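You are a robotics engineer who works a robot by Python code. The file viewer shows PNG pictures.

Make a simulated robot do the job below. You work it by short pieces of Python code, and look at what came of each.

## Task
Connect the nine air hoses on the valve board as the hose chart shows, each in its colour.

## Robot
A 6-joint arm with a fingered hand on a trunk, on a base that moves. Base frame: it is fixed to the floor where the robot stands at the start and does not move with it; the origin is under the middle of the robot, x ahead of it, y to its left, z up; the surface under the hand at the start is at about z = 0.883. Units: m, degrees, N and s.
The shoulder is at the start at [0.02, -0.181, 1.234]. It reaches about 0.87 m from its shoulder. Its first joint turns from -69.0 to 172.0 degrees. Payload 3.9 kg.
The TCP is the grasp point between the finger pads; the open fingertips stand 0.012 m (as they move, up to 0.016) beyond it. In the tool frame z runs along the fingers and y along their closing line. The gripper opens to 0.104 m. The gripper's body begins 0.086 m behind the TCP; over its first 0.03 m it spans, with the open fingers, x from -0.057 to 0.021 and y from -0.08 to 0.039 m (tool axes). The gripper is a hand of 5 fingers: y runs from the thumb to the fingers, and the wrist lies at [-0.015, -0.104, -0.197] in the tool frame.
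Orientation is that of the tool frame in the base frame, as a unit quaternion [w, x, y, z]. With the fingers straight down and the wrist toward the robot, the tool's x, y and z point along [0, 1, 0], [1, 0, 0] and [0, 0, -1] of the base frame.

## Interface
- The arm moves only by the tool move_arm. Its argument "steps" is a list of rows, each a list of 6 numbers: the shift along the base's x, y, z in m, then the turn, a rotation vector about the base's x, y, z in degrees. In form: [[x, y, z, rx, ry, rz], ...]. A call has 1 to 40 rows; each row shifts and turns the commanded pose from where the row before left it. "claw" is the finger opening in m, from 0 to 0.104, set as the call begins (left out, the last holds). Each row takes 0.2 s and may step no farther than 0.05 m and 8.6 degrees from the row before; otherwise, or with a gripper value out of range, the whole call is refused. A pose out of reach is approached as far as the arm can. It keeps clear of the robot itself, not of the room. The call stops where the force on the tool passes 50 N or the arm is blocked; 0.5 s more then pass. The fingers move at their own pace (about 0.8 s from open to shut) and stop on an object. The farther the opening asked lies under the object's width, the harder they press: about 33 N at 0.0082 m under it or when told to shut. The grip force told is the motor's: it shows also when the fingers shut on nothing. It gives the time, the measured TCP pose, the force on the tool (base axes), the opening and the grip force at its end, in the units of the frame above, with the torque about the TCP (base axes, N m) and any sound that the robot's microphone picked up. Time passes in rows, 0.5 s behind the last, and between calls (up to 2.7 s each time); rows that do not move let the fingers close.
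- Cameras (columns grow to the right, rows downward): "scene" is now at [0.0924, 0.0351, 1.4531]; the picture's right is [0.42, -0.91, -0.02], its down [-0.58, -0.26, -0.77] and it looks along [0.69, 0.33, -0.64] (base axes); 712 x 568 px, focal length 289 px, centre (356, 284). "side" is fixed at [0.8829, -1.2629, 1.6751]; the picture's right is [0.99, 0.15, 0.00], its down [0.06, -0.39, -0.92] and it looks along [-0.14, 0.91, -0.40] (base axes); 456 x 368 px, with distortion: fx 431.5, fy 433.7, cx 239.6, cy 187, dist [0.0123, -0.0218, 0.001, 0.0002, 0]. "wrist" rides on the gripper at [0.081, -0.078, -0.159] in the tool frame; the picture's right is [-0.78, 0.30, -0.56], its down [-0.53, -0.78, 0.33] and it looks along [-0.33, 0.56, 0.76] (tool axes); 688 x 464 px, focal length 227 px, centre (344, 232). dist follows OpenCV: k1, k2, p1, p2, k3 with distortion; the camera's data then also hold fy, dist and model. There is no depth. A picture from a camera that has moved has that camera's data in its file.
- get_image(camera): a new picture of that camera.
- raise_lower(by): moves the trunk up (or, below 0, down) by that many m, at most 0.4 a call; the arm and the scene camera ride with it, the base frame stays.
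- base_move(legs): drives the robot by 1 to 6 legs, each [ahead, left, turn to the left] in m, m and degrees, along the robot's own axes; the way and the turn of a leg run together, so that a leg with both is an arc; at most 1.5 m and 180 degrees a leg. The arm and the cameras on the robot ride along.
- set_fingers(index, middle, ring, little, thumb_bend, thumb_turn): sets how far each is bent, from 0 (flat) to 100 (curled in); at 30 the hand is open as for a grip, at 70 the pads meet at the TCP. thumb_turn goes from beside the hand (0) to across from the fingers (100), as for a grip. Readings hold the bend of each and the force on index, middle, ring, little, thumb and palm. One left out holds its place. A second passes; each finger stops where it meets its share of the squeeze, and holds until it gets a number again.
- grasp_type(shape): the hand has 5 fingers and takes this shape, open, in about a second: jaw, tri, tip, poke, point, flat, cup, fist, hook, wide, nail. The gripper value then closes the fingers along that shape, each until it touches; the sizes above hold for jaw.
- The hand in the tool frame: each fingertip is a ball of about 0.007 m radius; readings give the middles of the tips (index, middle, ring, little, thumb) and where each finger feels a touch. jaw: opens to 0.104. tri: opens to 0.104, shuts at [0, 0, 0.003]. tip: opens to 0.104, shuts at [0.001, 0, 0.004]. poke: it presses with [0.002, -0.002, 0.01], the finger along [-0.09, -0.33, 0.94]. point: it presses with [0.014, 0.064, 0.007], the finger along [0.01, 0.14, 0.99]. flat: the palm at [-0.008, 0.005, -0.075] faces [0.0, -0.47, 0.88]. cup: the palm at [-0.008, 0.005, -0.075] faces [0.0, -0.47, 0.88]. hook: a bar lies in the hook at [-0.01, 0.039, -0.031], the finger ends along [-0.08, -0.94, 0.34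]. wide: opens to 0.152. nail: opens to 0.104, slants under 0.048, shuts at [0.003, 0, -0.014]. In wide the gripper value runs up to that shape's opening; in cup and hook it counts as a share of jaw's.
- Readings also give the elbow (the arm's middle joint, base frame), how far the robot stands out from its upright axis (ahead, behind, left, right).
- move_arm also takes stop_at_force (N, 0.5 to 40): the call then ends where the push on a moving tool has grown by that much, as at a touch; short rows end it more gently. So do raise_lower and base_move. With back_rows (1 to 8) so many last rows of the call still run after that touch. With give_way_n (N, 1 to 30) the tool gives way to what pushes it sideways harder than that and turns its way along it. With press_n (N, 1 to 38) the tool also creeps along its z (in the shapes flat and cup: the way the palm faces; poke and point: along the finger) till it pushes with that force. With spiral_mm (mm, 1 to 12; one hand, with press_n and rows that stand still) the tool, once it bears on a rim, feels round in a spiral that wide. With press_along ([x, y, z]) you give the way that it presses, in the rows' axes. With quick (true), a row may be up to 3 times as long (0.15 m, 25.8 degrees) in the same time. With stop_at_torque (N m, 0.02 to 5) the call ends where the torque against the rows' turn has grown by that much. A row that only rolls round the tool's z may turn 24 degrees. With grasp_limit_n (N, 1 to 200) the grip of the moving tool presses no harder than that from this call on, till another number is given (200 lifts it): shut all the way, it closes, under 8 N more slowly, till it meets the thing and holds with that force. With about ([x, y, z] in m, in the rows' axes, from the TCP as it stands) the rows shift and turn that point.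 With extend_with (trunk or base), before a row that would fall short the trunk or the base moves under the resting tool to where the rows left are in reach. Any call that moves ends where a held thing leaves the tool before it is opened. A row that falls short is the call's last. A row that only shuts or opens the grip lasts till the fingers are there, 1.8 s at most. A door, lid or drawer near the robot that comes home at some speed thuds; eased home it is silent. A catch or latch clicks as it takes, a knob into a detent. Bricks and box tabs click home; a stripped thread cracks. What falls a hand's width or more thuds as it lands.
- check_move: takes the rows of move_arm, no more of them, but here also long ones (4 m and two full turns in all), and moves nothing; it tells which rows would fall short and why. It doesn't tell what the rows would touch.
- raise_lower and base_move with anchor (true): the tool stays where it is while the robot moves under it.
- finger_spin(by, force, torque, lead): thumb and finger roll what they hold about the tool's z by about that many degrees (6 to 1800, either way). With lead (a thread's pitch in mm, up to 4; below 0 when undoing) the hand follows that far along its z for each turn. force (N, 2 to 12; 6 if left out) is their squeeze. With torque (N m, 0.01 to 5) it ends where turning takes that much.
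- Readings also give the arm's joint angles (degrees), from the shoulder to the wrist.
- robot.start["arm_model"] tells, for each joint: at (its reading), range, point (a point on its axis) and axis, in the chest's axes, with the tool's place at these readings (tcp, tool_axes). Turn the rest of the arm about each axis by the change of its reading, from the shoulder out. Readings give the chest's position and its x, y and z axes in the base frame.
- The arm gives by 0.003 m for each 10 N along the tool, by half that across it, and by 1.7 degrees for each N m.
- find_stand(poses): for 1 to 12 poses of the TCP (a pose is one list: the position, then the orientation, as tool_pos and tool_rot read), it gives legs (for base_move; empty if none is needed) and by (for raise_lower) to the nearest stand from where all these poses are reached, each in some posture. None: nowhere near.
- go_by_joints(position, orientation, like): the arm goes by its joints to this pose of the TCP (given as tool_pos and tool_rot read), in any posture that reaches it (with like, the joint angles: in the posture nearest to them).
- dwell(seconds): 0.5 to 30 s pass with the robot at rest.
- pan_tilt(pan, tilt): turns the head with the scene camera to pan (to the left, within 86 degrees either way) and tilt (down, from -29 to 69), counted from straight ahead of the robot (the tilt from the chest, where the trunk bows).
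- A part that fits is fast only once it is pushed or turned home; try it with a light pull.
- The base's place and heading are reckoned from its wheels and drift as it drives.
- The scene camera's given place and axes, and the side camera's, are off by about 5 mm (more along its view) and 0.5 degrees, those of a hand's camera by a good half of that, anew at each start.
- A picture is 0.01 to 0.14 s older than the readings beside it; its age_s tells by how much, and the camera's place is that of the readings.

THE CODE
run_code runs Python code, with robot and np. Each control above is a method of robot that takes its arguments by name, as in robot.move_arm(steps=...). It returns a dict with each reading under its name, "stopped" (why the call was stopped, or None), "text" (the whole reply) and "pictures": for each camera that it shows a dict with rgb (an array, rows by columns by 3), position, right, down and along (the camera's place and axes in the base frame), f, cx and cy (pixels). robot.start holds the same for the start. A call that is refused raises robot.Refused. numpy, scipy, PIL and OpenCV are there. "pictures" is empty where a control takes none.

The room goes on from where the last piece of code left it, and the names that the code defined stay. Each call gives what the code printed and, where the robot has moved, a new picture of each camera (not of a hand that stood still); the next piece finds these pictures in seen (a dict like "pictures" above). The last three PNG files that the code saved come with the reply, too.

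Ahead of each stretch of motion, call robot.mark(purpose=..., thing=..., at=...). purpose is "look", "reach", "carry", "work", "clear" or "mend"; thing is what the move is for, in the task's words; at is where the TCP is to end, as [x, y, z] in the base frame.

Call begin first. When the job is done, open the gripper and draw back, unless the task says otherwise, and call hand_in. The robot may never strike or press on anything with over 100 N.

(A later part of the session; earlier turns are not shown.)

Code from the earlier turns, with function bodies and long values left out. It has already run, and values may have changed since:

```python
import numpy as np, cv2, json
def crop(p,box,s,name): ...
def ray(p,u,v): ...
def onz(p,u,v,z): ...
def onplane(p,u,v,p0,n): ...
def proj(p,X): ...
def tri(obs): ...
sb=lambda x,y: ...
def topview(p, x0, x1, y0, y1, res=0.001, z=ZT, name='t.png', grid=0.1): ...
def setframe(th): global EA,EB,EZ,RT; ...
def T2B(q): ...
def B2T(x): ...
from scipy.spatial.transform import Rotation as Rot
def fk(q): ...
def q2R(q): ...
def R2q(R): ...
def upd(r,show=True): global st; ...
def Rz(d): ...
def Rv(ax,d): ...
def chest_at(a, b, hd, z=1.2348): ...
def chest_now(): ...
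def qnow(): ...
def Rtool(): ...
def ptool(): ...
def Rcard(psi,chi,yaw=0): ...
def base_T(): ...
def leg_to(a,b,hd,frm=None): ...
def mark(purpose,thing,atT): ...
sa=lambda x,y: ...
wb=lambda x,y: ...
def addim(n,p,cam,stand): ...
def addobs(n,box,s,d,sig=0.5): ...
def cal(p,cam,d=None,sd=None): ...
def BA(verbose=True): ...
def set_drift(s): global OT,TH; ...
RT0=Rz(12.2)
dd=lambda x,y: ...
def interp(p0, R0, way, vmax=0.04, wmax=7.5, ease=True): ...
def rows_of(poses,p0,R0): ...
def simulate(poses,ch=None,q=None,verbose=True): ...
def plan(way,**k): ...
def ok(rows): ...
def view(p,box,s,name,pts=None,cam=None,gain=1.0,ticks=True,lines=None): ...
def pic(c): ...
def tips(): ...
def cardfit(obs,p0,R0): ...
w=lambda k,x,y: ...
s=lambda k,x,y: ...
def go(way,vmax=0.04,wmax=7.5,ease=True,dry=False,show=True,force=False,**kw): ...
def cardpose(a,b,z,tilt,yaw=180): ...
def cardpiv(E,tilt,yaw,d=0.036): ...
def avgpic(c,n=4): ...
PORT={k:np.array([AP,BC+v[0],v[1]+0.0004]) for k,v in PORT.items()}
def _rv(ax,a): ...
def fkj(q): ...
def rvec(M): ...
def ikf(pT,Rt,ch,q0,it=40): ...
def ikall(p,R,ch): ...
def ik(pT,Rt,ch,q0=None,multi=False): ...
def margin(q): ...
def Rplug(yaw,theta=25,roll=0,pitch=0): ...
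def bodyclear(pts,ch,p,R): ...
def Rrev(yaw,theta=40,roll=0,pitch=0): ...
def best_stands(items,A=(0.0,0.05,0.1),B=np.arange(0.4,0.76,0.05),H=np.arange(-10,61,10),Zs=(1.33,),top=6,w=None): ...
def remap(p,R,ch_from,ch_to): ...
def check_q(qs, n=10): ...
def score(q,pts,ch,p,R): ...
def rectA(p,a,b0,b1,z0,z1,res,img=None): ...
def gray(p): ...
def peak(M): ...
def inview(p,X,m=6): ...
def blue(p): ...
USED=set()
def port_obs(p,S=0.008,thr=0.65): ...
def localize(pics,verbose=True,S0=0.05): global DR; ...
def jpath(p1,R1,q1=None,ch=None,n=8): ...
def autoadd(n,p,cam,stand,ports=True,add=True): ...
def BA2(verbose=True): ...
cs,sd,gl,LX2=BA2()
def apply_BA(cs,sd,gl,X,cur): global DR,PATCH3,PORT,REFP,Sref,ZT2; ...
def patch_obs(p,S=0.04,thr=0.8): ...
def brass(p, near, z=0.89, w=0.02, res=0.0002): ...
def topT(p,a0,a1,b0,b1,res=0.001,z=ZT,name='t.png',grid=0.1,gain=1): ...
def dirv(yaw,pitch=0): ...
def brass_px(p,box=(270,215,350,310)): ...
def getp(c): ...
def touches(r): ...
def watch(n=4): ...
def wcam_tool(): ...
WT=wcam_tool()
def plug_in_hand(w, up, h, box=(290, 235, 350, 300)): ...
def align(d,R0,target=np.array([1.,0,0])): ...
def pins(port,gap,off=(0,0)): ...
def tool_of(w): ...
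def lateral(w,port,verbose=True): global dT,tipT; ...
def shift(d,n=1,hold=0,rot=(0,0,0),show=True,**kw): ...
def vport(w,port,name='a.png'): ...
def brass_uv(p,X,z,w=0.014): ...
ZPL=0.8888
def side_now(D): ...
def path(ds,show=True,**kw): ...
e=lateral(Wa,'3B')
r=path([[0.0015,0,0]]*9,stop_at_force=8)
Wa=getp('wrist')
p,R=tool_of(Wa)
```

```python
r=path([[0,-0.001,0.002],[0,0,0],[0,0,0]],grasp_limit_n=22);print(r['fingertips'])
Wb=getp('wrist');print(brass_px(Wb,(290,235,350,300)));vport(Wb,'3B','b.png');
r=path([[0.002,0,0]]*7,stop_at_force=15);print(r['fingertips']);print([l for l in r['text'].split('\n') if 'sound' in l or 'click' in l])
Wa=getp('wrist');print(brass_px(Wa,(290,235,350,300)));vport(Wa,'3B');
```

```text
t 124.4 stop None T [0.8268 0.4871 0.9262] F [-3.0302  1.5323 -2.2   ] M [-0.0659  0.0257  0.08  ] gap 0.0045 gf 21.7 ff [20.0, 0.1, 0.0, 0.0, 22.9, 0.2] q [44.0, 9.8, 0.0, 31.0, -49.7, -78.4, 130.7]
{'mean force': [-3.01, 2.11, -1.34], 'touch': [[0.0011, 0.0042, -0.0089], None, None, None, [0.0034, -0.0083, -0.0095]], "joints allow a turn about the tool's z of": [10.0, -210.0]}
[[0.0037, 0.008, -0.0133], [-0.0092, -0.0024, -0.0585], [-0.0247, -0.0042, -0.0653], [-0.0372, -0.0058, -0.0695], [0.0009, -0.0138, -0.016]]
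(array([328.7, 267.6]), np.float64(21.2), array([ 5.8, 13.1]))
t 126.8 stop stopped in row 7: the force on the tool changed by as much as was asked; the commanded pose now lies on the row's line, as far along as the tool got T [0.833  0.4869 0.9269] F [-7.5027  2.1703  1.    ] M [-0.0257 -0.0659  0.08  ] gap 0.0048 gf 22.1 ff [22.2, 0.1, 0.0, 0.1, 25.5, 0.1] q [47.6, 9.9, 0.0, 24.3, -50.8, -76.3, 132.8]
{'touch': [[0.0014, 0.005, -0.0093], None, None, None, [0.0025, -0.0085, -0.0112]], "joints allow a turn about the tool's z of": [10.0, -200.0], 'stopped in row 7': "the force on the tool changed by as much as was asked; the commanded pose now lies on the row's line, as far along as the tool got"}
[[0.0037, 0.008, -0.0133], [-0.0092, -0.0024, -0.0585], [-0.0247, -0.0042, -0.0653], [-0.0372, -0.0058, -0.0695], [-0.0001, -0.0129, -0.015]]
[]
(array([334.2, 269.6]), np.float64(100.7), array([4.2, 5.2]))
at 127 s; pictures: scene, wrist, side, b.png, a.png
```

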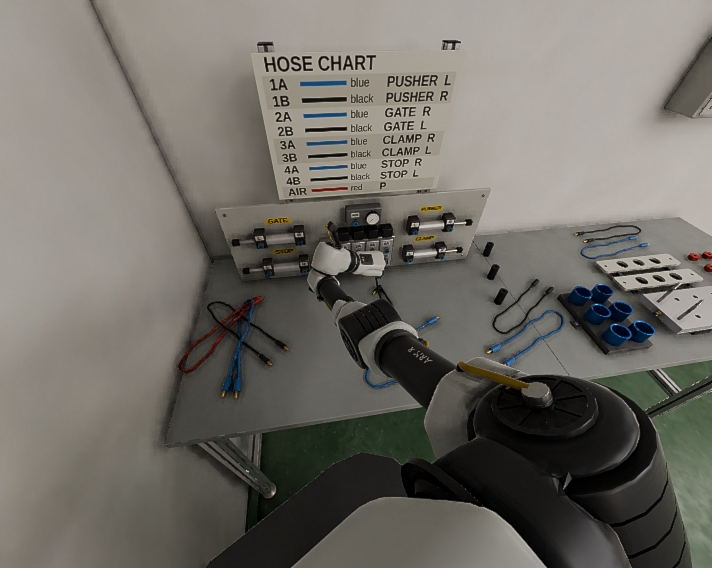

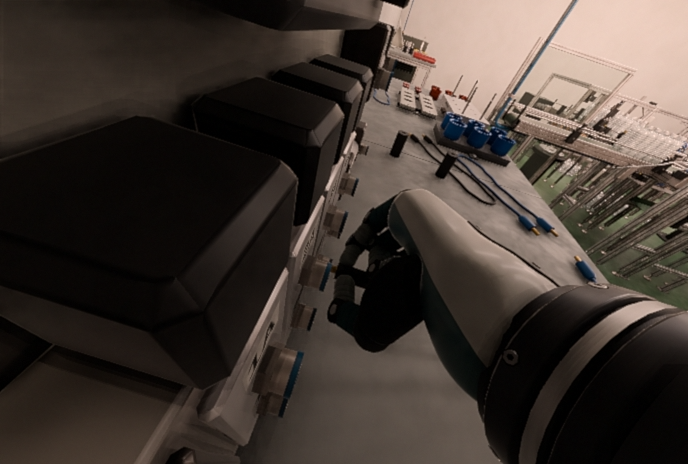

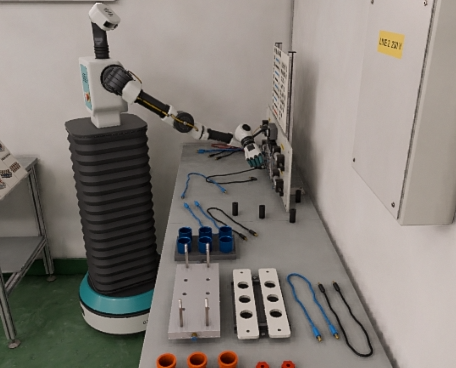

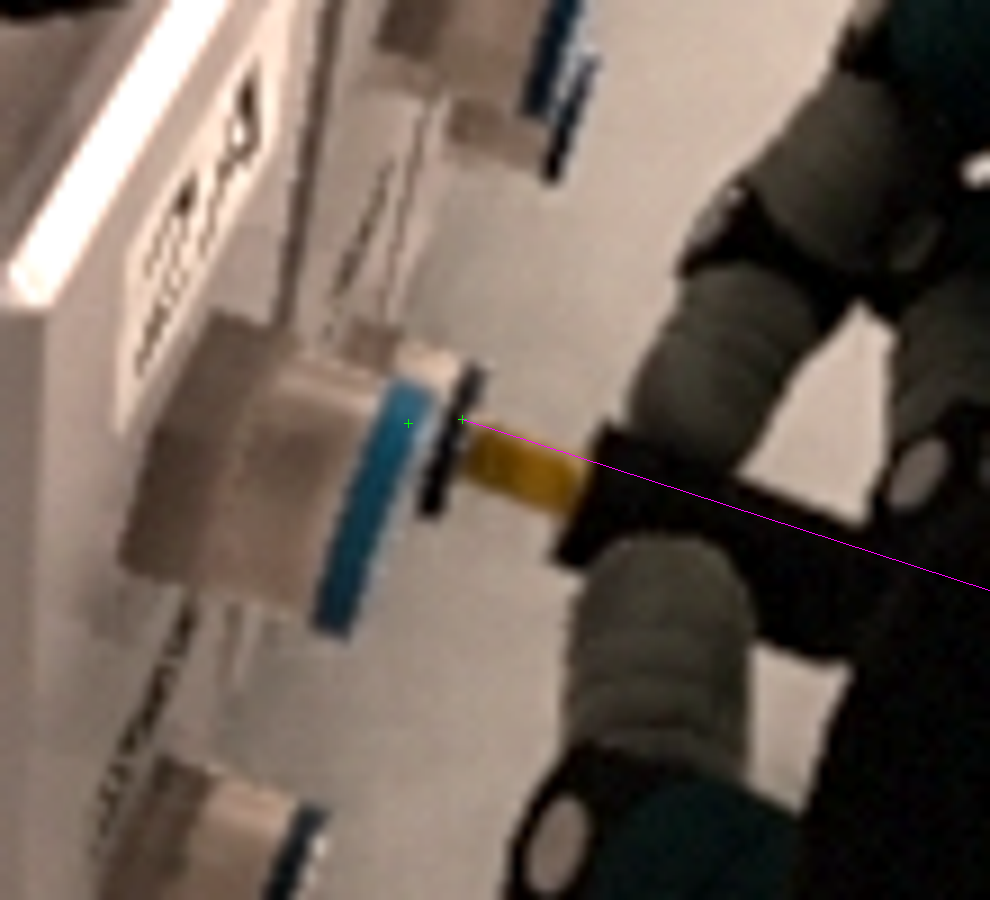

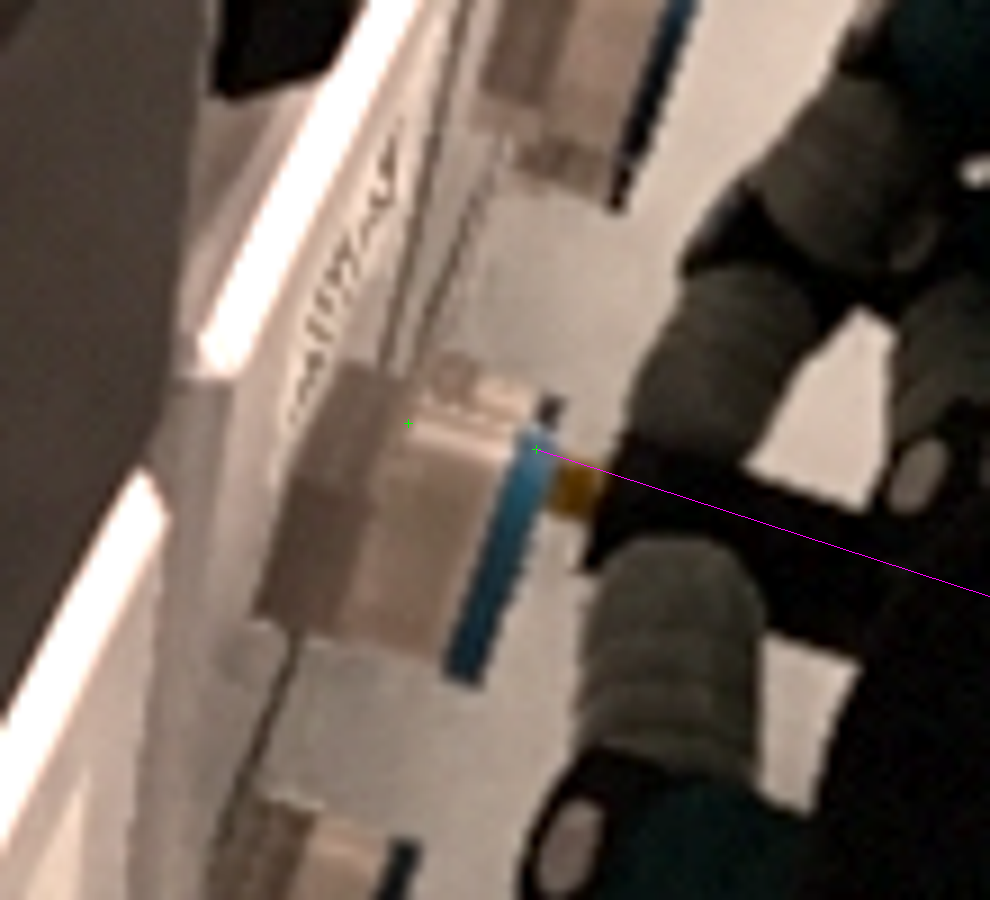

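```python
r=path([[0.0015,-0.0002,0]]*6,stop_at_force=18);print(r['fingertips']);print(r['text'])
Wa=getp('wrist');print(brass_px(Wa,(290,235,350,300)));vport(Wa,'3B');
```

```text
t 128.4 stop None T [0.8383 0.4859 0.9281] F [-17.9227   8.106    1.2   ] M [-0.0703 -0.1684  0.05  ] gap 0.0049 gf 21.5 ff [29.7, 0.0, 0.1, 0.1, 28.9, 0.0] q [51.2, 10.2, 0.0, 16.7, -52.2, -73.3, 135.8]
{'touch': [[0.0022, 0.0044, -0.0093], None, None, None, [0.002, -0.0088, -0.0105]], "joints allow a turn about the tool's z of": [0.0, -190.0], 'heard': 'snap'}
[[0.0037, 0.008, -0.0133], [-0.0092, -0.0024, -0.0585], [-0.0247, -0.0042, -0.0653], [-0.0372, -0.0058, -0.0695], [-0.0014, -0.0133, -0.0153]]
time_s: 128.4
tool_pos: [0.7231, 0.6671, 0.9281]
tool_rot: [0.09, 0.962, 0.113, 0.231]
wrist_force: [-19.3, 3.8, 1.2]
torque: [-0.03, -0.18, 0.05]
finger_gap: 0.0049
grip_force: 21.5
shape: nail
bend: [75.0, 100.0, 100.0, 100.0, 50.0, 100.0]
finger forces: [29.7, 0.0, 0.1, 0.1, 28.9, 0.0]
fingertips: [[0.0037, 0.008, -0.0133], [-0.0092, -0.0024, -0.0585], [-0.0247, -0.0042, -0.0653], [-0.0372, -0.0058, -0.0695], [-0.0014, -0.0133, -0.0153]]
touch: [[0.0022, 0.0044, -0.0093], -, -, -, [0.002, -0.0088, -0.0105]]
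joint angles: [51.2, 10.2, 0.0, 16.7, -52.2, -73.3, 135.8]
elbow: [0.3299, 0.6755, 1.1606]
joints allow a turn about the tool's z of: [0.0, -190.0]
trunk travel left (down, up): [-0.444, 0.013]
robot x, y, heading: [-0.0374, 0.6828, 39.6]
stands out: [0.604, 0.324, 0.291, 0.534]
chest position: [-0.064, 0.6627, 1.3411]
chest axes: [[0.7701, 0.6379, 0.0004], [-0.6379, 0.7701, -0.0006], [-0.0007, 0.0002, 1.0]]
head pan, tilt: [-35.1, 45.0]
heard: snap
None
at 129 s; pictures: scene, wrist, side, a.png
```

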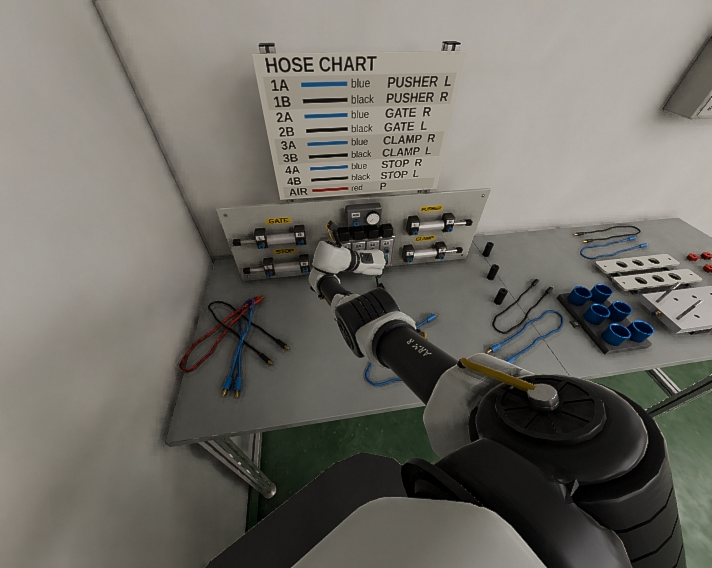

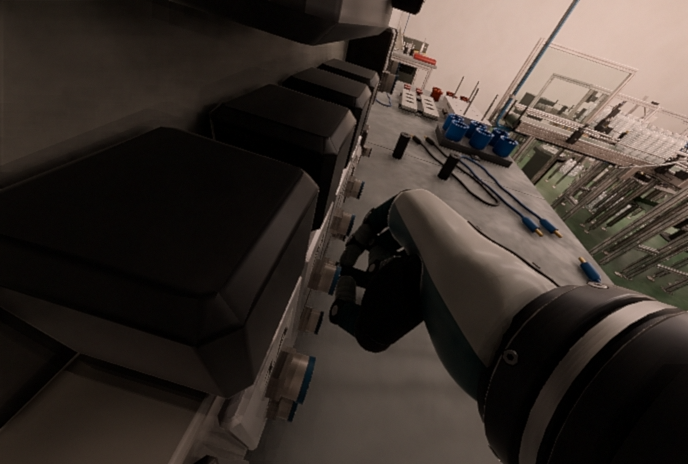

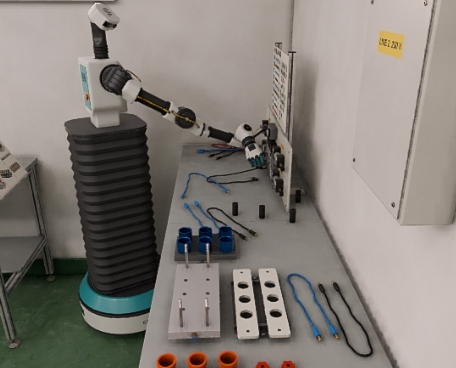

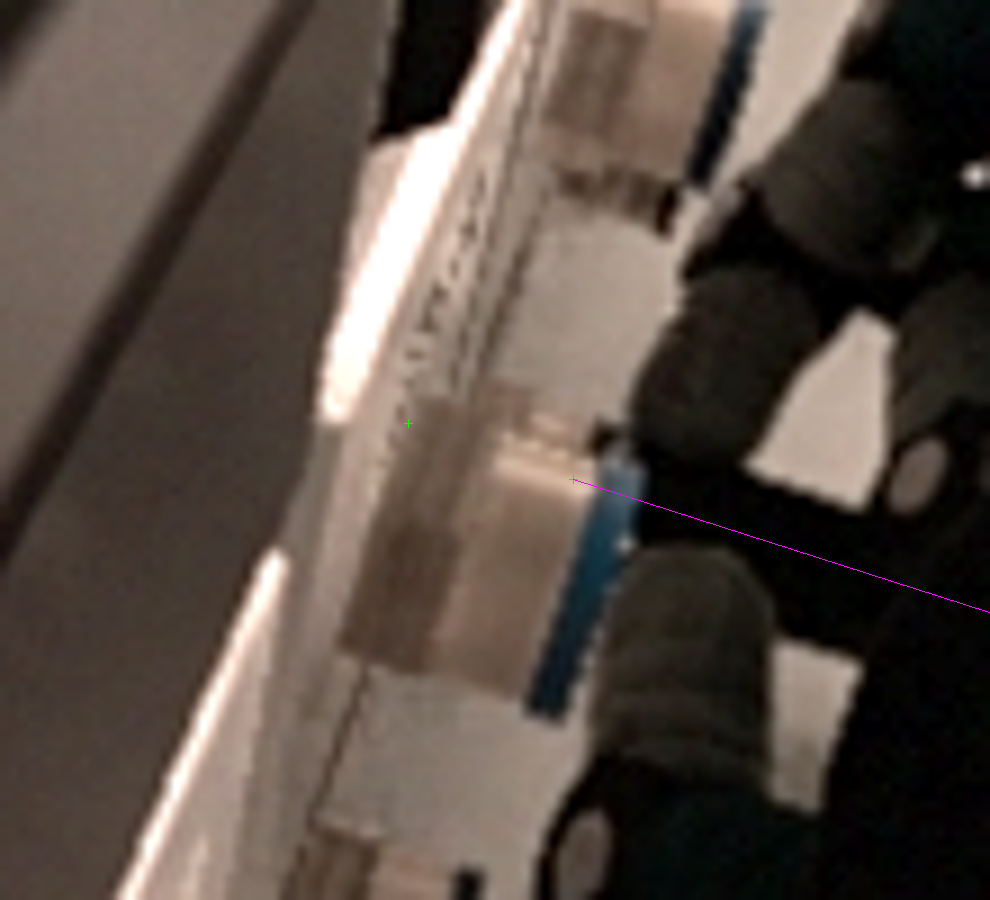

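```python
r=path([[-0.002,0.0005,0]]*2+[[0,0,0]]);print(r['fingertips'])
r=path([[-0.001,0.0,0]]*6,stop_at_force=8);print(r['fingertips'])
Wa=getp('wrist');print(brass_px(Wa,(290,235,350,300)));vport(Wa,'3B');
```

```text
t 129.2 stop None T [0.8382 0.4858 0.9281] F [-11.7615   8.0992   2.1   ] M [-0.028  -0.0756  0.08  ] gap 0.0048 gf 22.5 ff [26.0, 0.0, 0.0, 0.0, 28.0, 0.1] q [49.7, 10.1, 0.0, 19.9, -51.7, -74.3, 134.6]
{'touch': [[0.0019, 0.0038, -0.0084], None, None, None, [0.0017, -0.0083, -0.011]], "joints allow a turn about the tool's z of": [0.0, -200.0]}
[[0.0037, 0.008, -0.0133], [-0.0092, -0.0024, -0.0585], [-0.0247, -0.0042, -0.0653], [-0.0372, -0.0058, -0.0695], [-0.0014, -0.0133, -0.0153]]
t 130.8 stop None T [0.8368 0.4854 0.9292] F [2.3038 5.0062 0.2   ] M [-0.047   0.0624  0.03  ] gap 0.0037 gf 21.6 ff [19.5, 0.0, 0.0, 0.0, 25.7, 0.0] q [47.1, 10.0, 0.0, 25.4, -50.8, -76.2, 132.6]
{'touch': [[0.0003, 0.0043, -0.0095], None, None, None, [0.0022, -0.0088, -0.01]], "joints allow a turn about the tool's z of": [10.0, -200.0]}
[[0.0037, 0.008, -0.0133], [-0.0092, -0.0024, -0.0585], [-0.0247, -0.0042, -0.0653], [-0.0372, -0.0058, -0.0695], [0.0001, -0.0132, -0.0149]]
None
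at 131 s; pictures: scene, wrist, side, a.png
```

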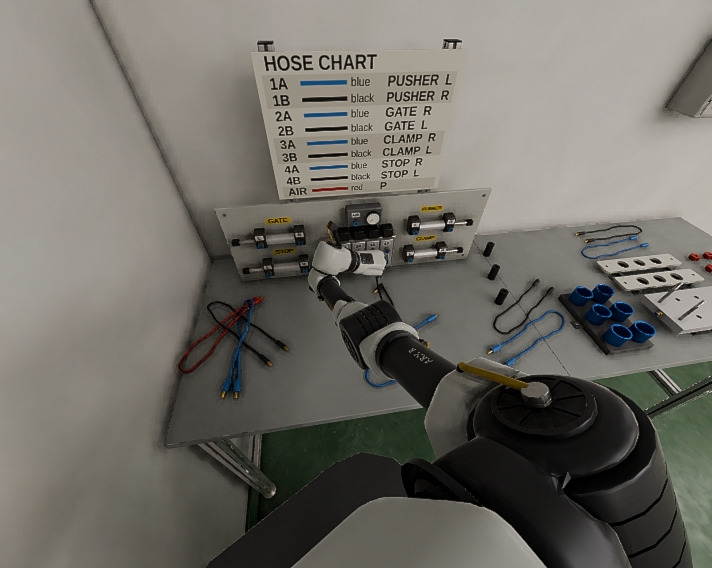

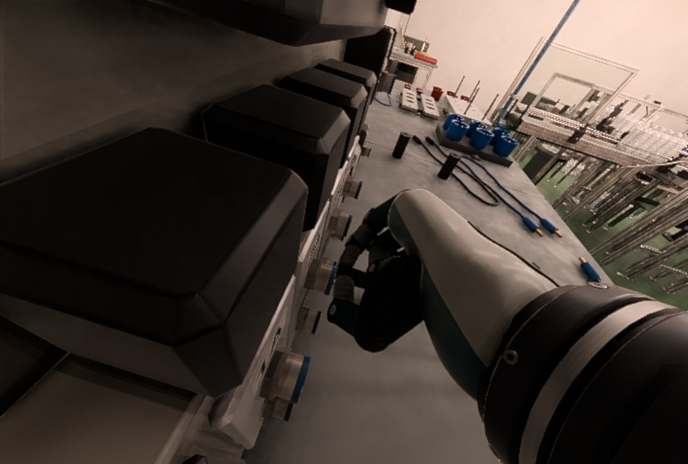

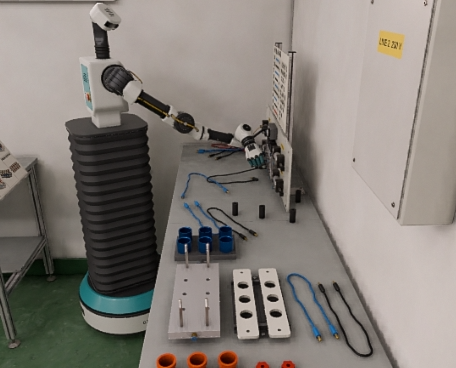

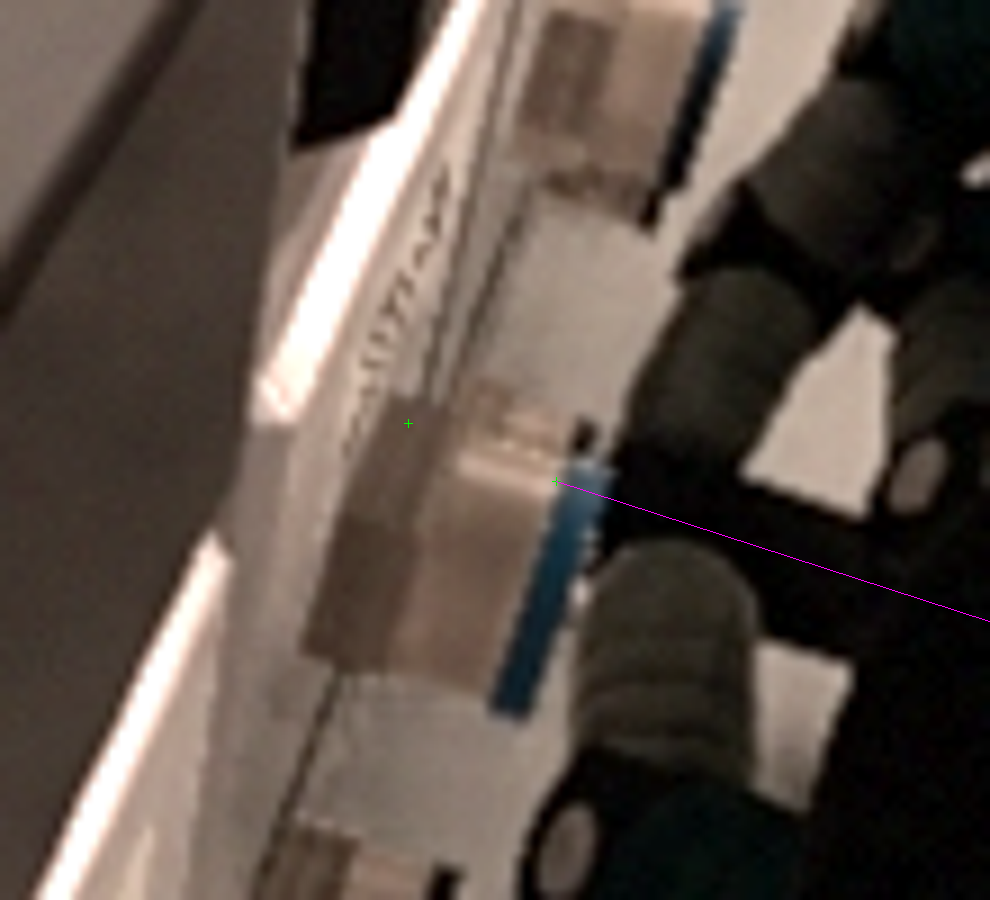

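```python
USED.add('3B')
mark('clear','black hose, first plug',[0.76,0.50,0.99])
r=path([[0,0.001,0],[0,0,0]],claw=0.026,grasp_limit_n=8)
p=ptool();R=Rtool()
r=go([(p+[-0.015,0.005,0.018],R),([0.75,0.51,1.0],Rplug(20))],vmax=0.03)
Wa=getp('wrist');Sa=getp('scene');localize([Wa,Sa],1,0.01)
topT(Wa,0.55,0.88,0.33,0.68,0.0004,z=ZPL,name='a.png',grid=0.05,gain=2);
```

```text
t 131.7 stop None T [0.8351 0.4831 0.9268] F [ 0.7057 -1.8089 -0.5   ] M [-0.0143 -0.0172  0.02  ] gap 0.0303 gf 0.0 ff [0.0, 0.0, 0.0, 0.0, 0.0, 0.0] q [46.9, 10.1, 0.0, 25.4, -50.8, -76.4, 132.7]
{"joints allow a turn about the tool's z of": [10.0, -200.0]}
rows 6 err 0.0 qmin [ 20.  10.  29. -50. -91.  97.] qmax [ 46.  15.  92. -24. -78. 131.] qend [ 20.  15.  92. -24. -91.  97.] step 19.0 elbow minz 1.052 wrist max a,b 0.737 0.63
t 133.5 stop None T [0.7495 0.5116 1.0008] F [-0.2404 -0.1491  0.4   ] M [-0.0126  0.0338  0.04  ] gap 0.0269 gf 0.0 ff [0.1, 0.0, 0.0, 0.1, 0.1, 0.0] q [19.9, 14.6, 0.0, 92.3, -25.1, -91.4, 96.7]
{"joints allow a turn about the tool's z of": [50.0, -220.0]}
drift [-20.7   1.1] -1.34 n 40 rms 0.18 base [ 0.103  0.678 26.065]
at 134 s; pictures: scene, wrist, side, a.png
```

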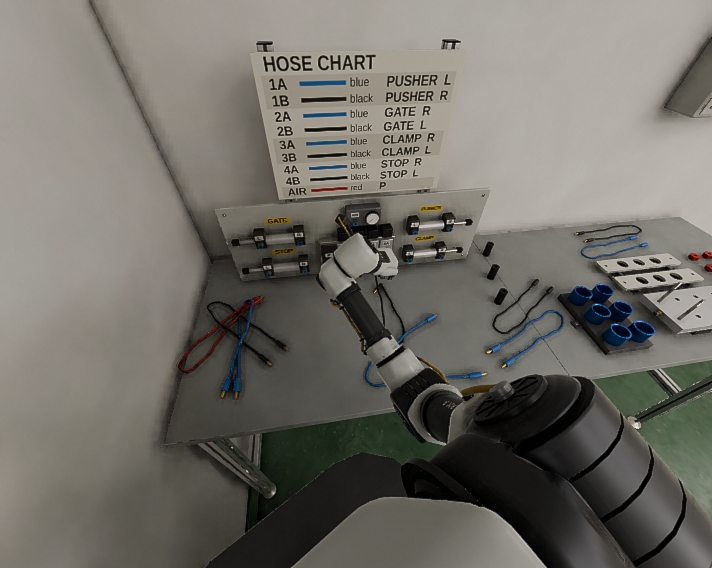

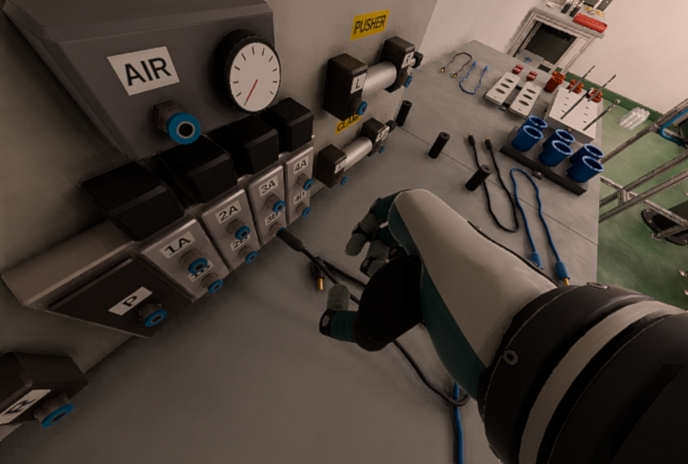

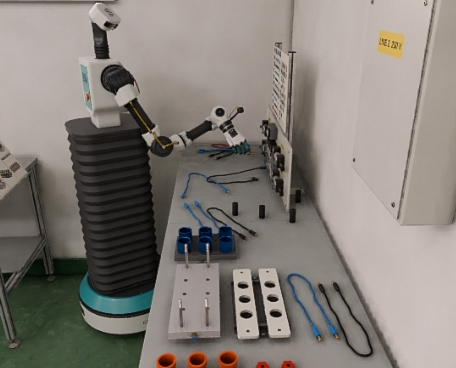

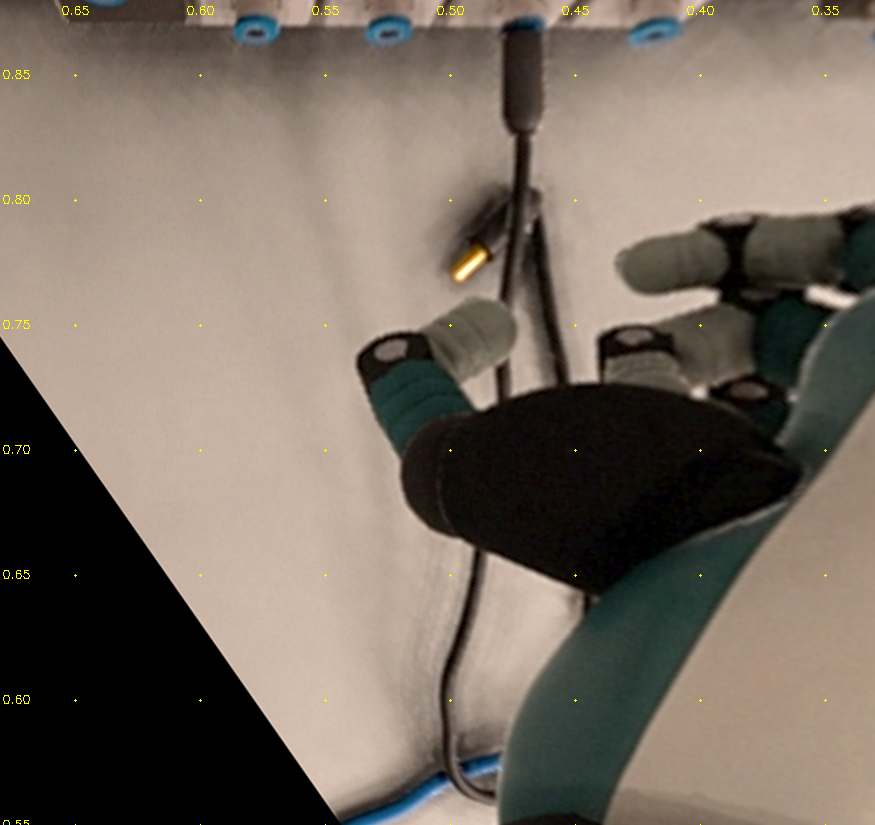

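```python
PINCH=np.array([0.0025,-0.0006,-0.014])
def gpose(xy,yaw,theta=25,zc=0.8895): R=Rplug(yaw,theta);return np.r_[xy,zc]-R@PINCH,R
pt,Rg=gpose([0.745,0.4575],9)
mark('reach','black hose, strand by its second plug',pt)
r=go([(pt+[-0.005,-0.003,0.06],Rg),(pt+[0,0,0.012],Rg)],vmax=0.025,claw=0.02)
Wa=getp('wrist');topT(Wa,0.68,0.84,0.38,0.56,0.0002,z=0.886,name='a.png',grid=0.02,gain=2.5);print(tips()[[0,4]])
```

```text
rows 7 err 0.0 qmin [ 16.  15.  74. -26. -91.  98.] qmax [ 19.  18.  91. -24. -79. 115.] qend [ 16.  17.  74. -26. -79. 115.] step 4.0 elbow minz 1.044 wrist max a,b 0.637 0.573
t 135.5 stop None T [0.7476 0.4576 0.8882] F [ 0.5365 -0.3349  1.    ] M [ 0.0191  0.0365 -0.01  ] gap 0.02 gf 0.0 ff [0.0, 0.1, 0.0, 0.1, 0.0, 0.0] q [15.7, 16.4, 0.0, 75.1, -26.3, -80.0, 115.1]
{"joints allow a turn about the tool's z of": [70.0, -260.0]}
[[0.7475 0.4403 0.9023]
 [0.7408 0.4745 0.903 ]]
at 135 s; pictures: scene, wrist, side, a.png
```

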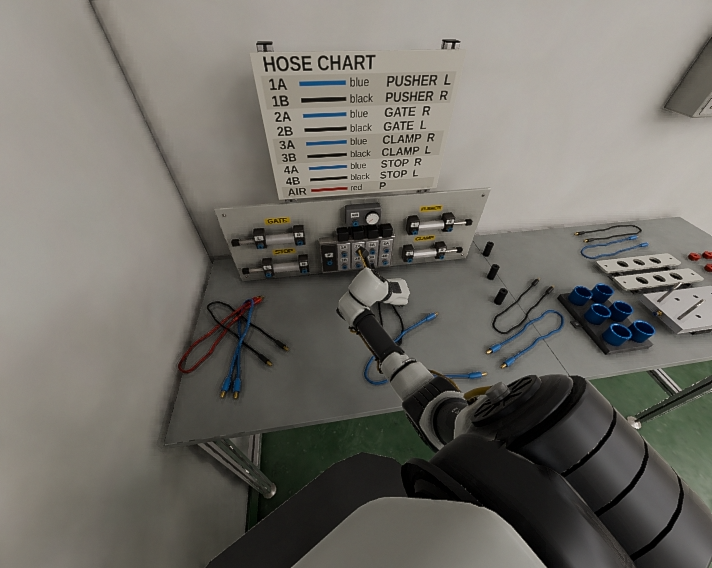

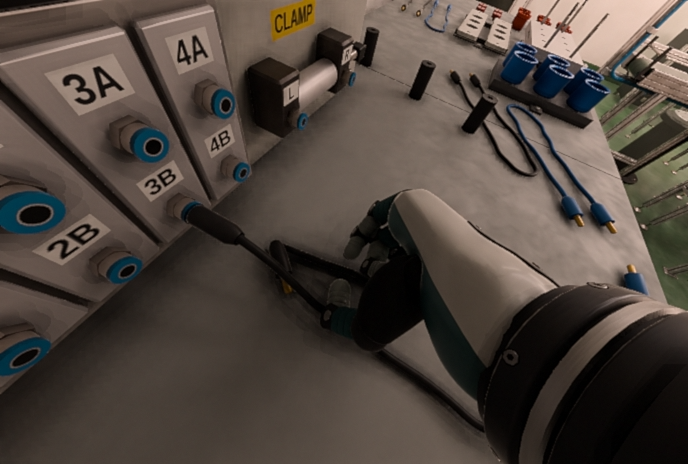

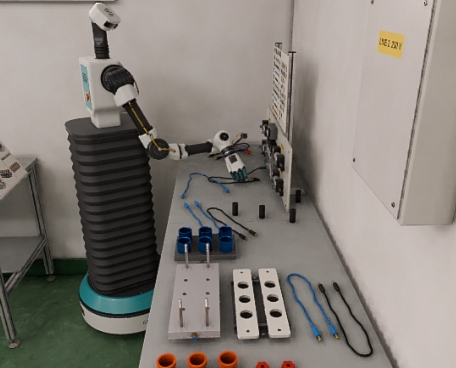

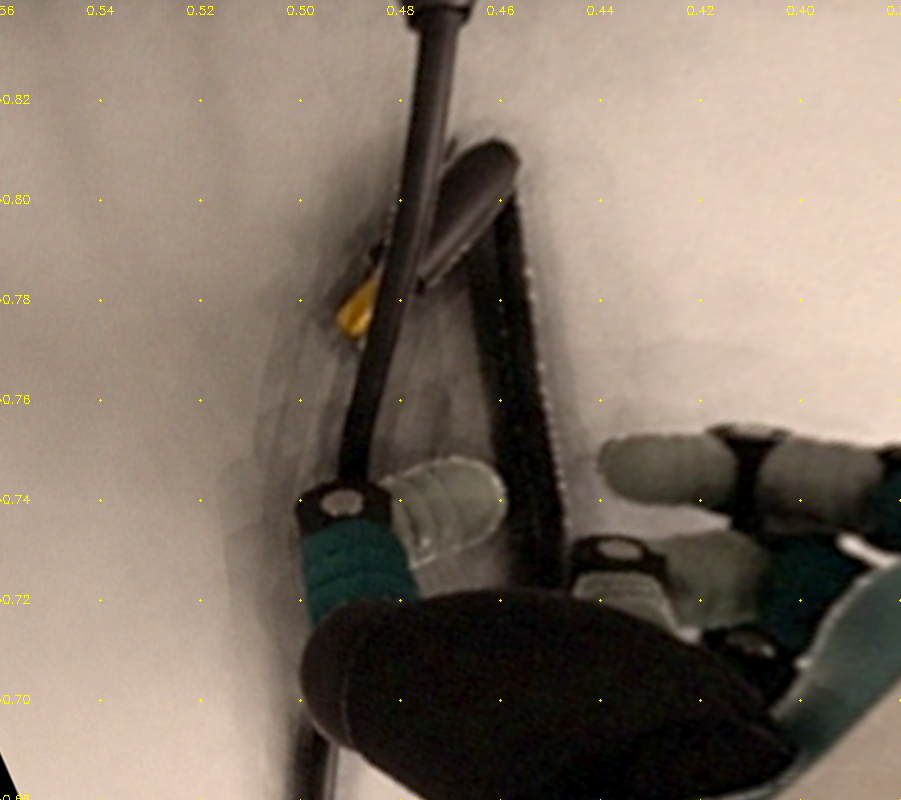

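```python
r=path([[0,-0.004,-0.004]]+[[0,0,-0.003]]*4,stop_at_force=2.5);print(touches(r))
r=path([[0,0,0]]*2,claw=0,grasp_limit_n=4);print(touches(r),r['fingertips'])
mark('work','black hose, loose strand drawn out',[0.70,0.34,0.88])
p0=ptool();ap=np.array([0.565,0.45]);way=[]
for phi in (10,20,30,42):
    Q=Rz(-phi);way.append((np.r_[ap,0]+Q@(p0-np.r_[ap,0])+[0,0,0.003],Rz(-phi*0.3)@Rg))
r=go(way,vmax=0.018)
Wa=getp('wrist');topT(Wa,0.58,0.86,0.2,0.56,0.0004,z=0.886,name='a.png',grid=0.05,gain=2.5);
```

```text
t 137.1 stop stopped in row 5: the force on the tool changed by as much as was asked; the commanded pose now lies on the row's line, as far along as the tool got T [0.7491 0.4531 0.8784] F [ 0.6103 -0.4555  2.1   ] M [ 0.0844  0.0517 -0.05  ] gap 0.0202 gf 0.0 ff [0.0, 0.0, 0.0, 0.0, 0.1, 0.0] q [15.5, 16.8, 0.0, 73.3, -26.0, -78.3, 115.9]
{"joints allow a turn about the tool's z of": [70.0, -100.0], 'stopped in row 5': "the force on the tool changed by as much as was asked; the commanded pose now lies on the row's line, as far along as the tool got"}
[]
t 138.6 stop None T [0.7492 0.455  0.8799] F [0.5959 1.1937 1.3   ] M [ 0.0194 -0.0047  0.01  ] gap 0.0 gf 0.1 ff [0.0, 0.0, 0.0, 0.1, 0.1, 0.1] q [15.4, 16.7, 0.0, 73.6, -26.1, -78.4, 115.9]
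{'mean force': [0.55, 0.41, 1.68], "joints allow a turn about the tool's z of": [70.0, -100.0]}
[] [[0.0038, 0.0036, -0.0123], [-0.0091, -0.0035, -0.0465], [-0.0243, -0.0072, -0.0552], [-0.0365, -0.0082, -0.0612], [0.0032, -0.0071, -0.0128]]
rows 10 err 0.0 qmin [  4.  17.  72. -26. -84. 116.] qmax [ 16.  31.  80. -13. -78. 127.] qend [  4.  31.  80. -13. -84. 127.] step 2.0 elbow minz 1.045 wrist max a,b 0.639 0.539
t 141.9 stop None T [0.7032 0.3306 0.8817] F [-0.2917  0.0702 -0.5   ] M [-0.0241 -0.0148  0.    ] gap 0.0 gf 3.5 ff [0.0, 0.0, 0.0, 0.0, 0.1, 0.0] q [3.3, 30.9, 0.0, 81.6, -13.2, -84.0, 127.8]
{"joints allow a turn about the tool's z of": [60.0, -90.0]}
at 142 s; pictures: scene, wrist, side, a.png
```

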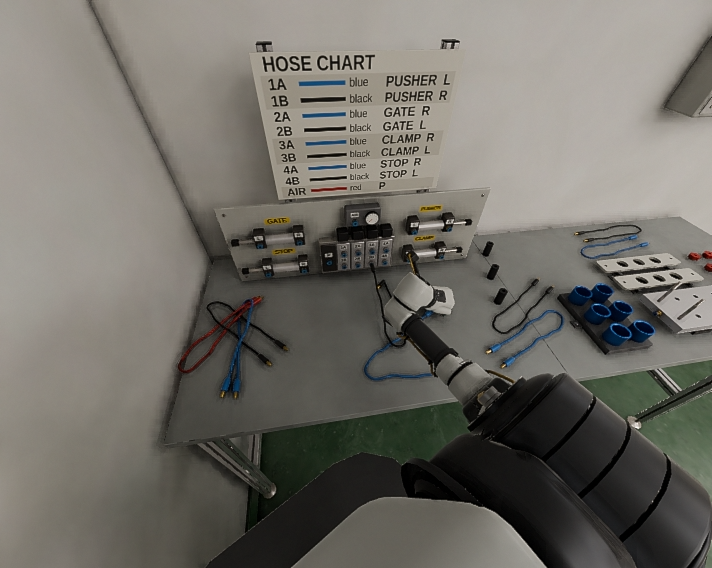

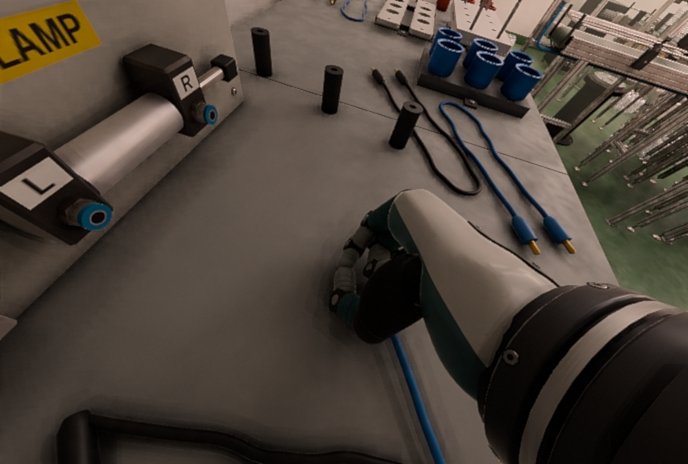

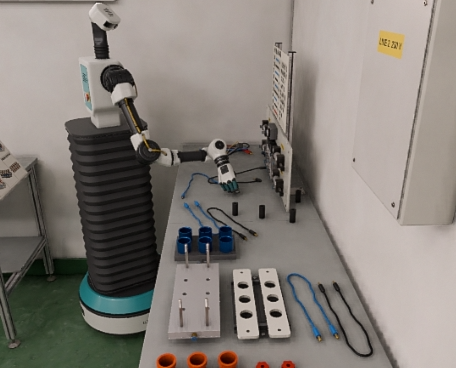

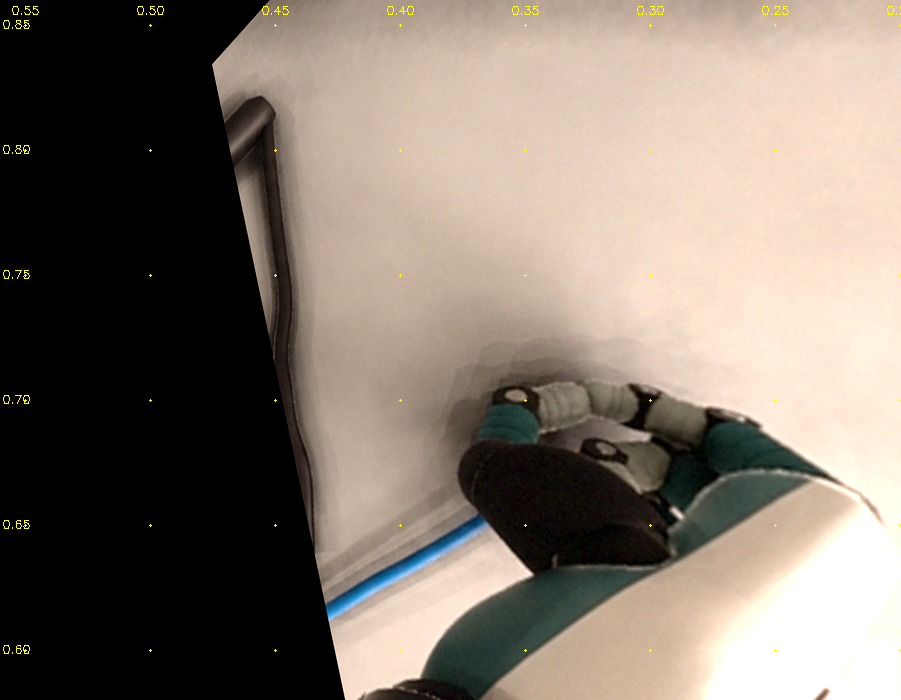

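```python
import glob
print(sorted(glob.glob('pics/*'))[-8:])
LT={n:LX2[n]@RT0 for n in LX2}
Wa=cal(avgpic('wrist',3),'wrist');Sa=getp('scene')
print([(o[0],(proj(Wa,T2B(o[1]))-o[2]).round(1)) for o in port_obs(Wa,0.006,0.5)])
view(Wa,(0,0,460,260),3.3,'a.png',gain=1.6,pts=[PORT['CL'],PORT['CR']]+[LT[k] for k in('p1','p2','p3','sBR','t7','t8')]);
view(Sa,(330,230,520,390),7,'b.png',gain=1.3,pts=[PORT['CL'],PORT['CR'],ptool()+Rtool()@WT['position']])
view(side_now(avgpic('side',4)),(195,135,275,200),14,'t.png',gain=1.3,pts=list(tips()[[0,4]]));
```

```text
['pics/225_wrist.json', 'pics/225_wrist.png', 'pics/226_scene.json', 'pics/226_scene.png', 'pics/226_side.json', 'pics/226_side.png', 'pics/226_wrist.json', 'pics/226_wrist.png']
[('CL', array([0.3, 0. ])), ('CR', array([0. , 0.1]))]
at 142 s; pictures: a.png, b.png, t.png
```

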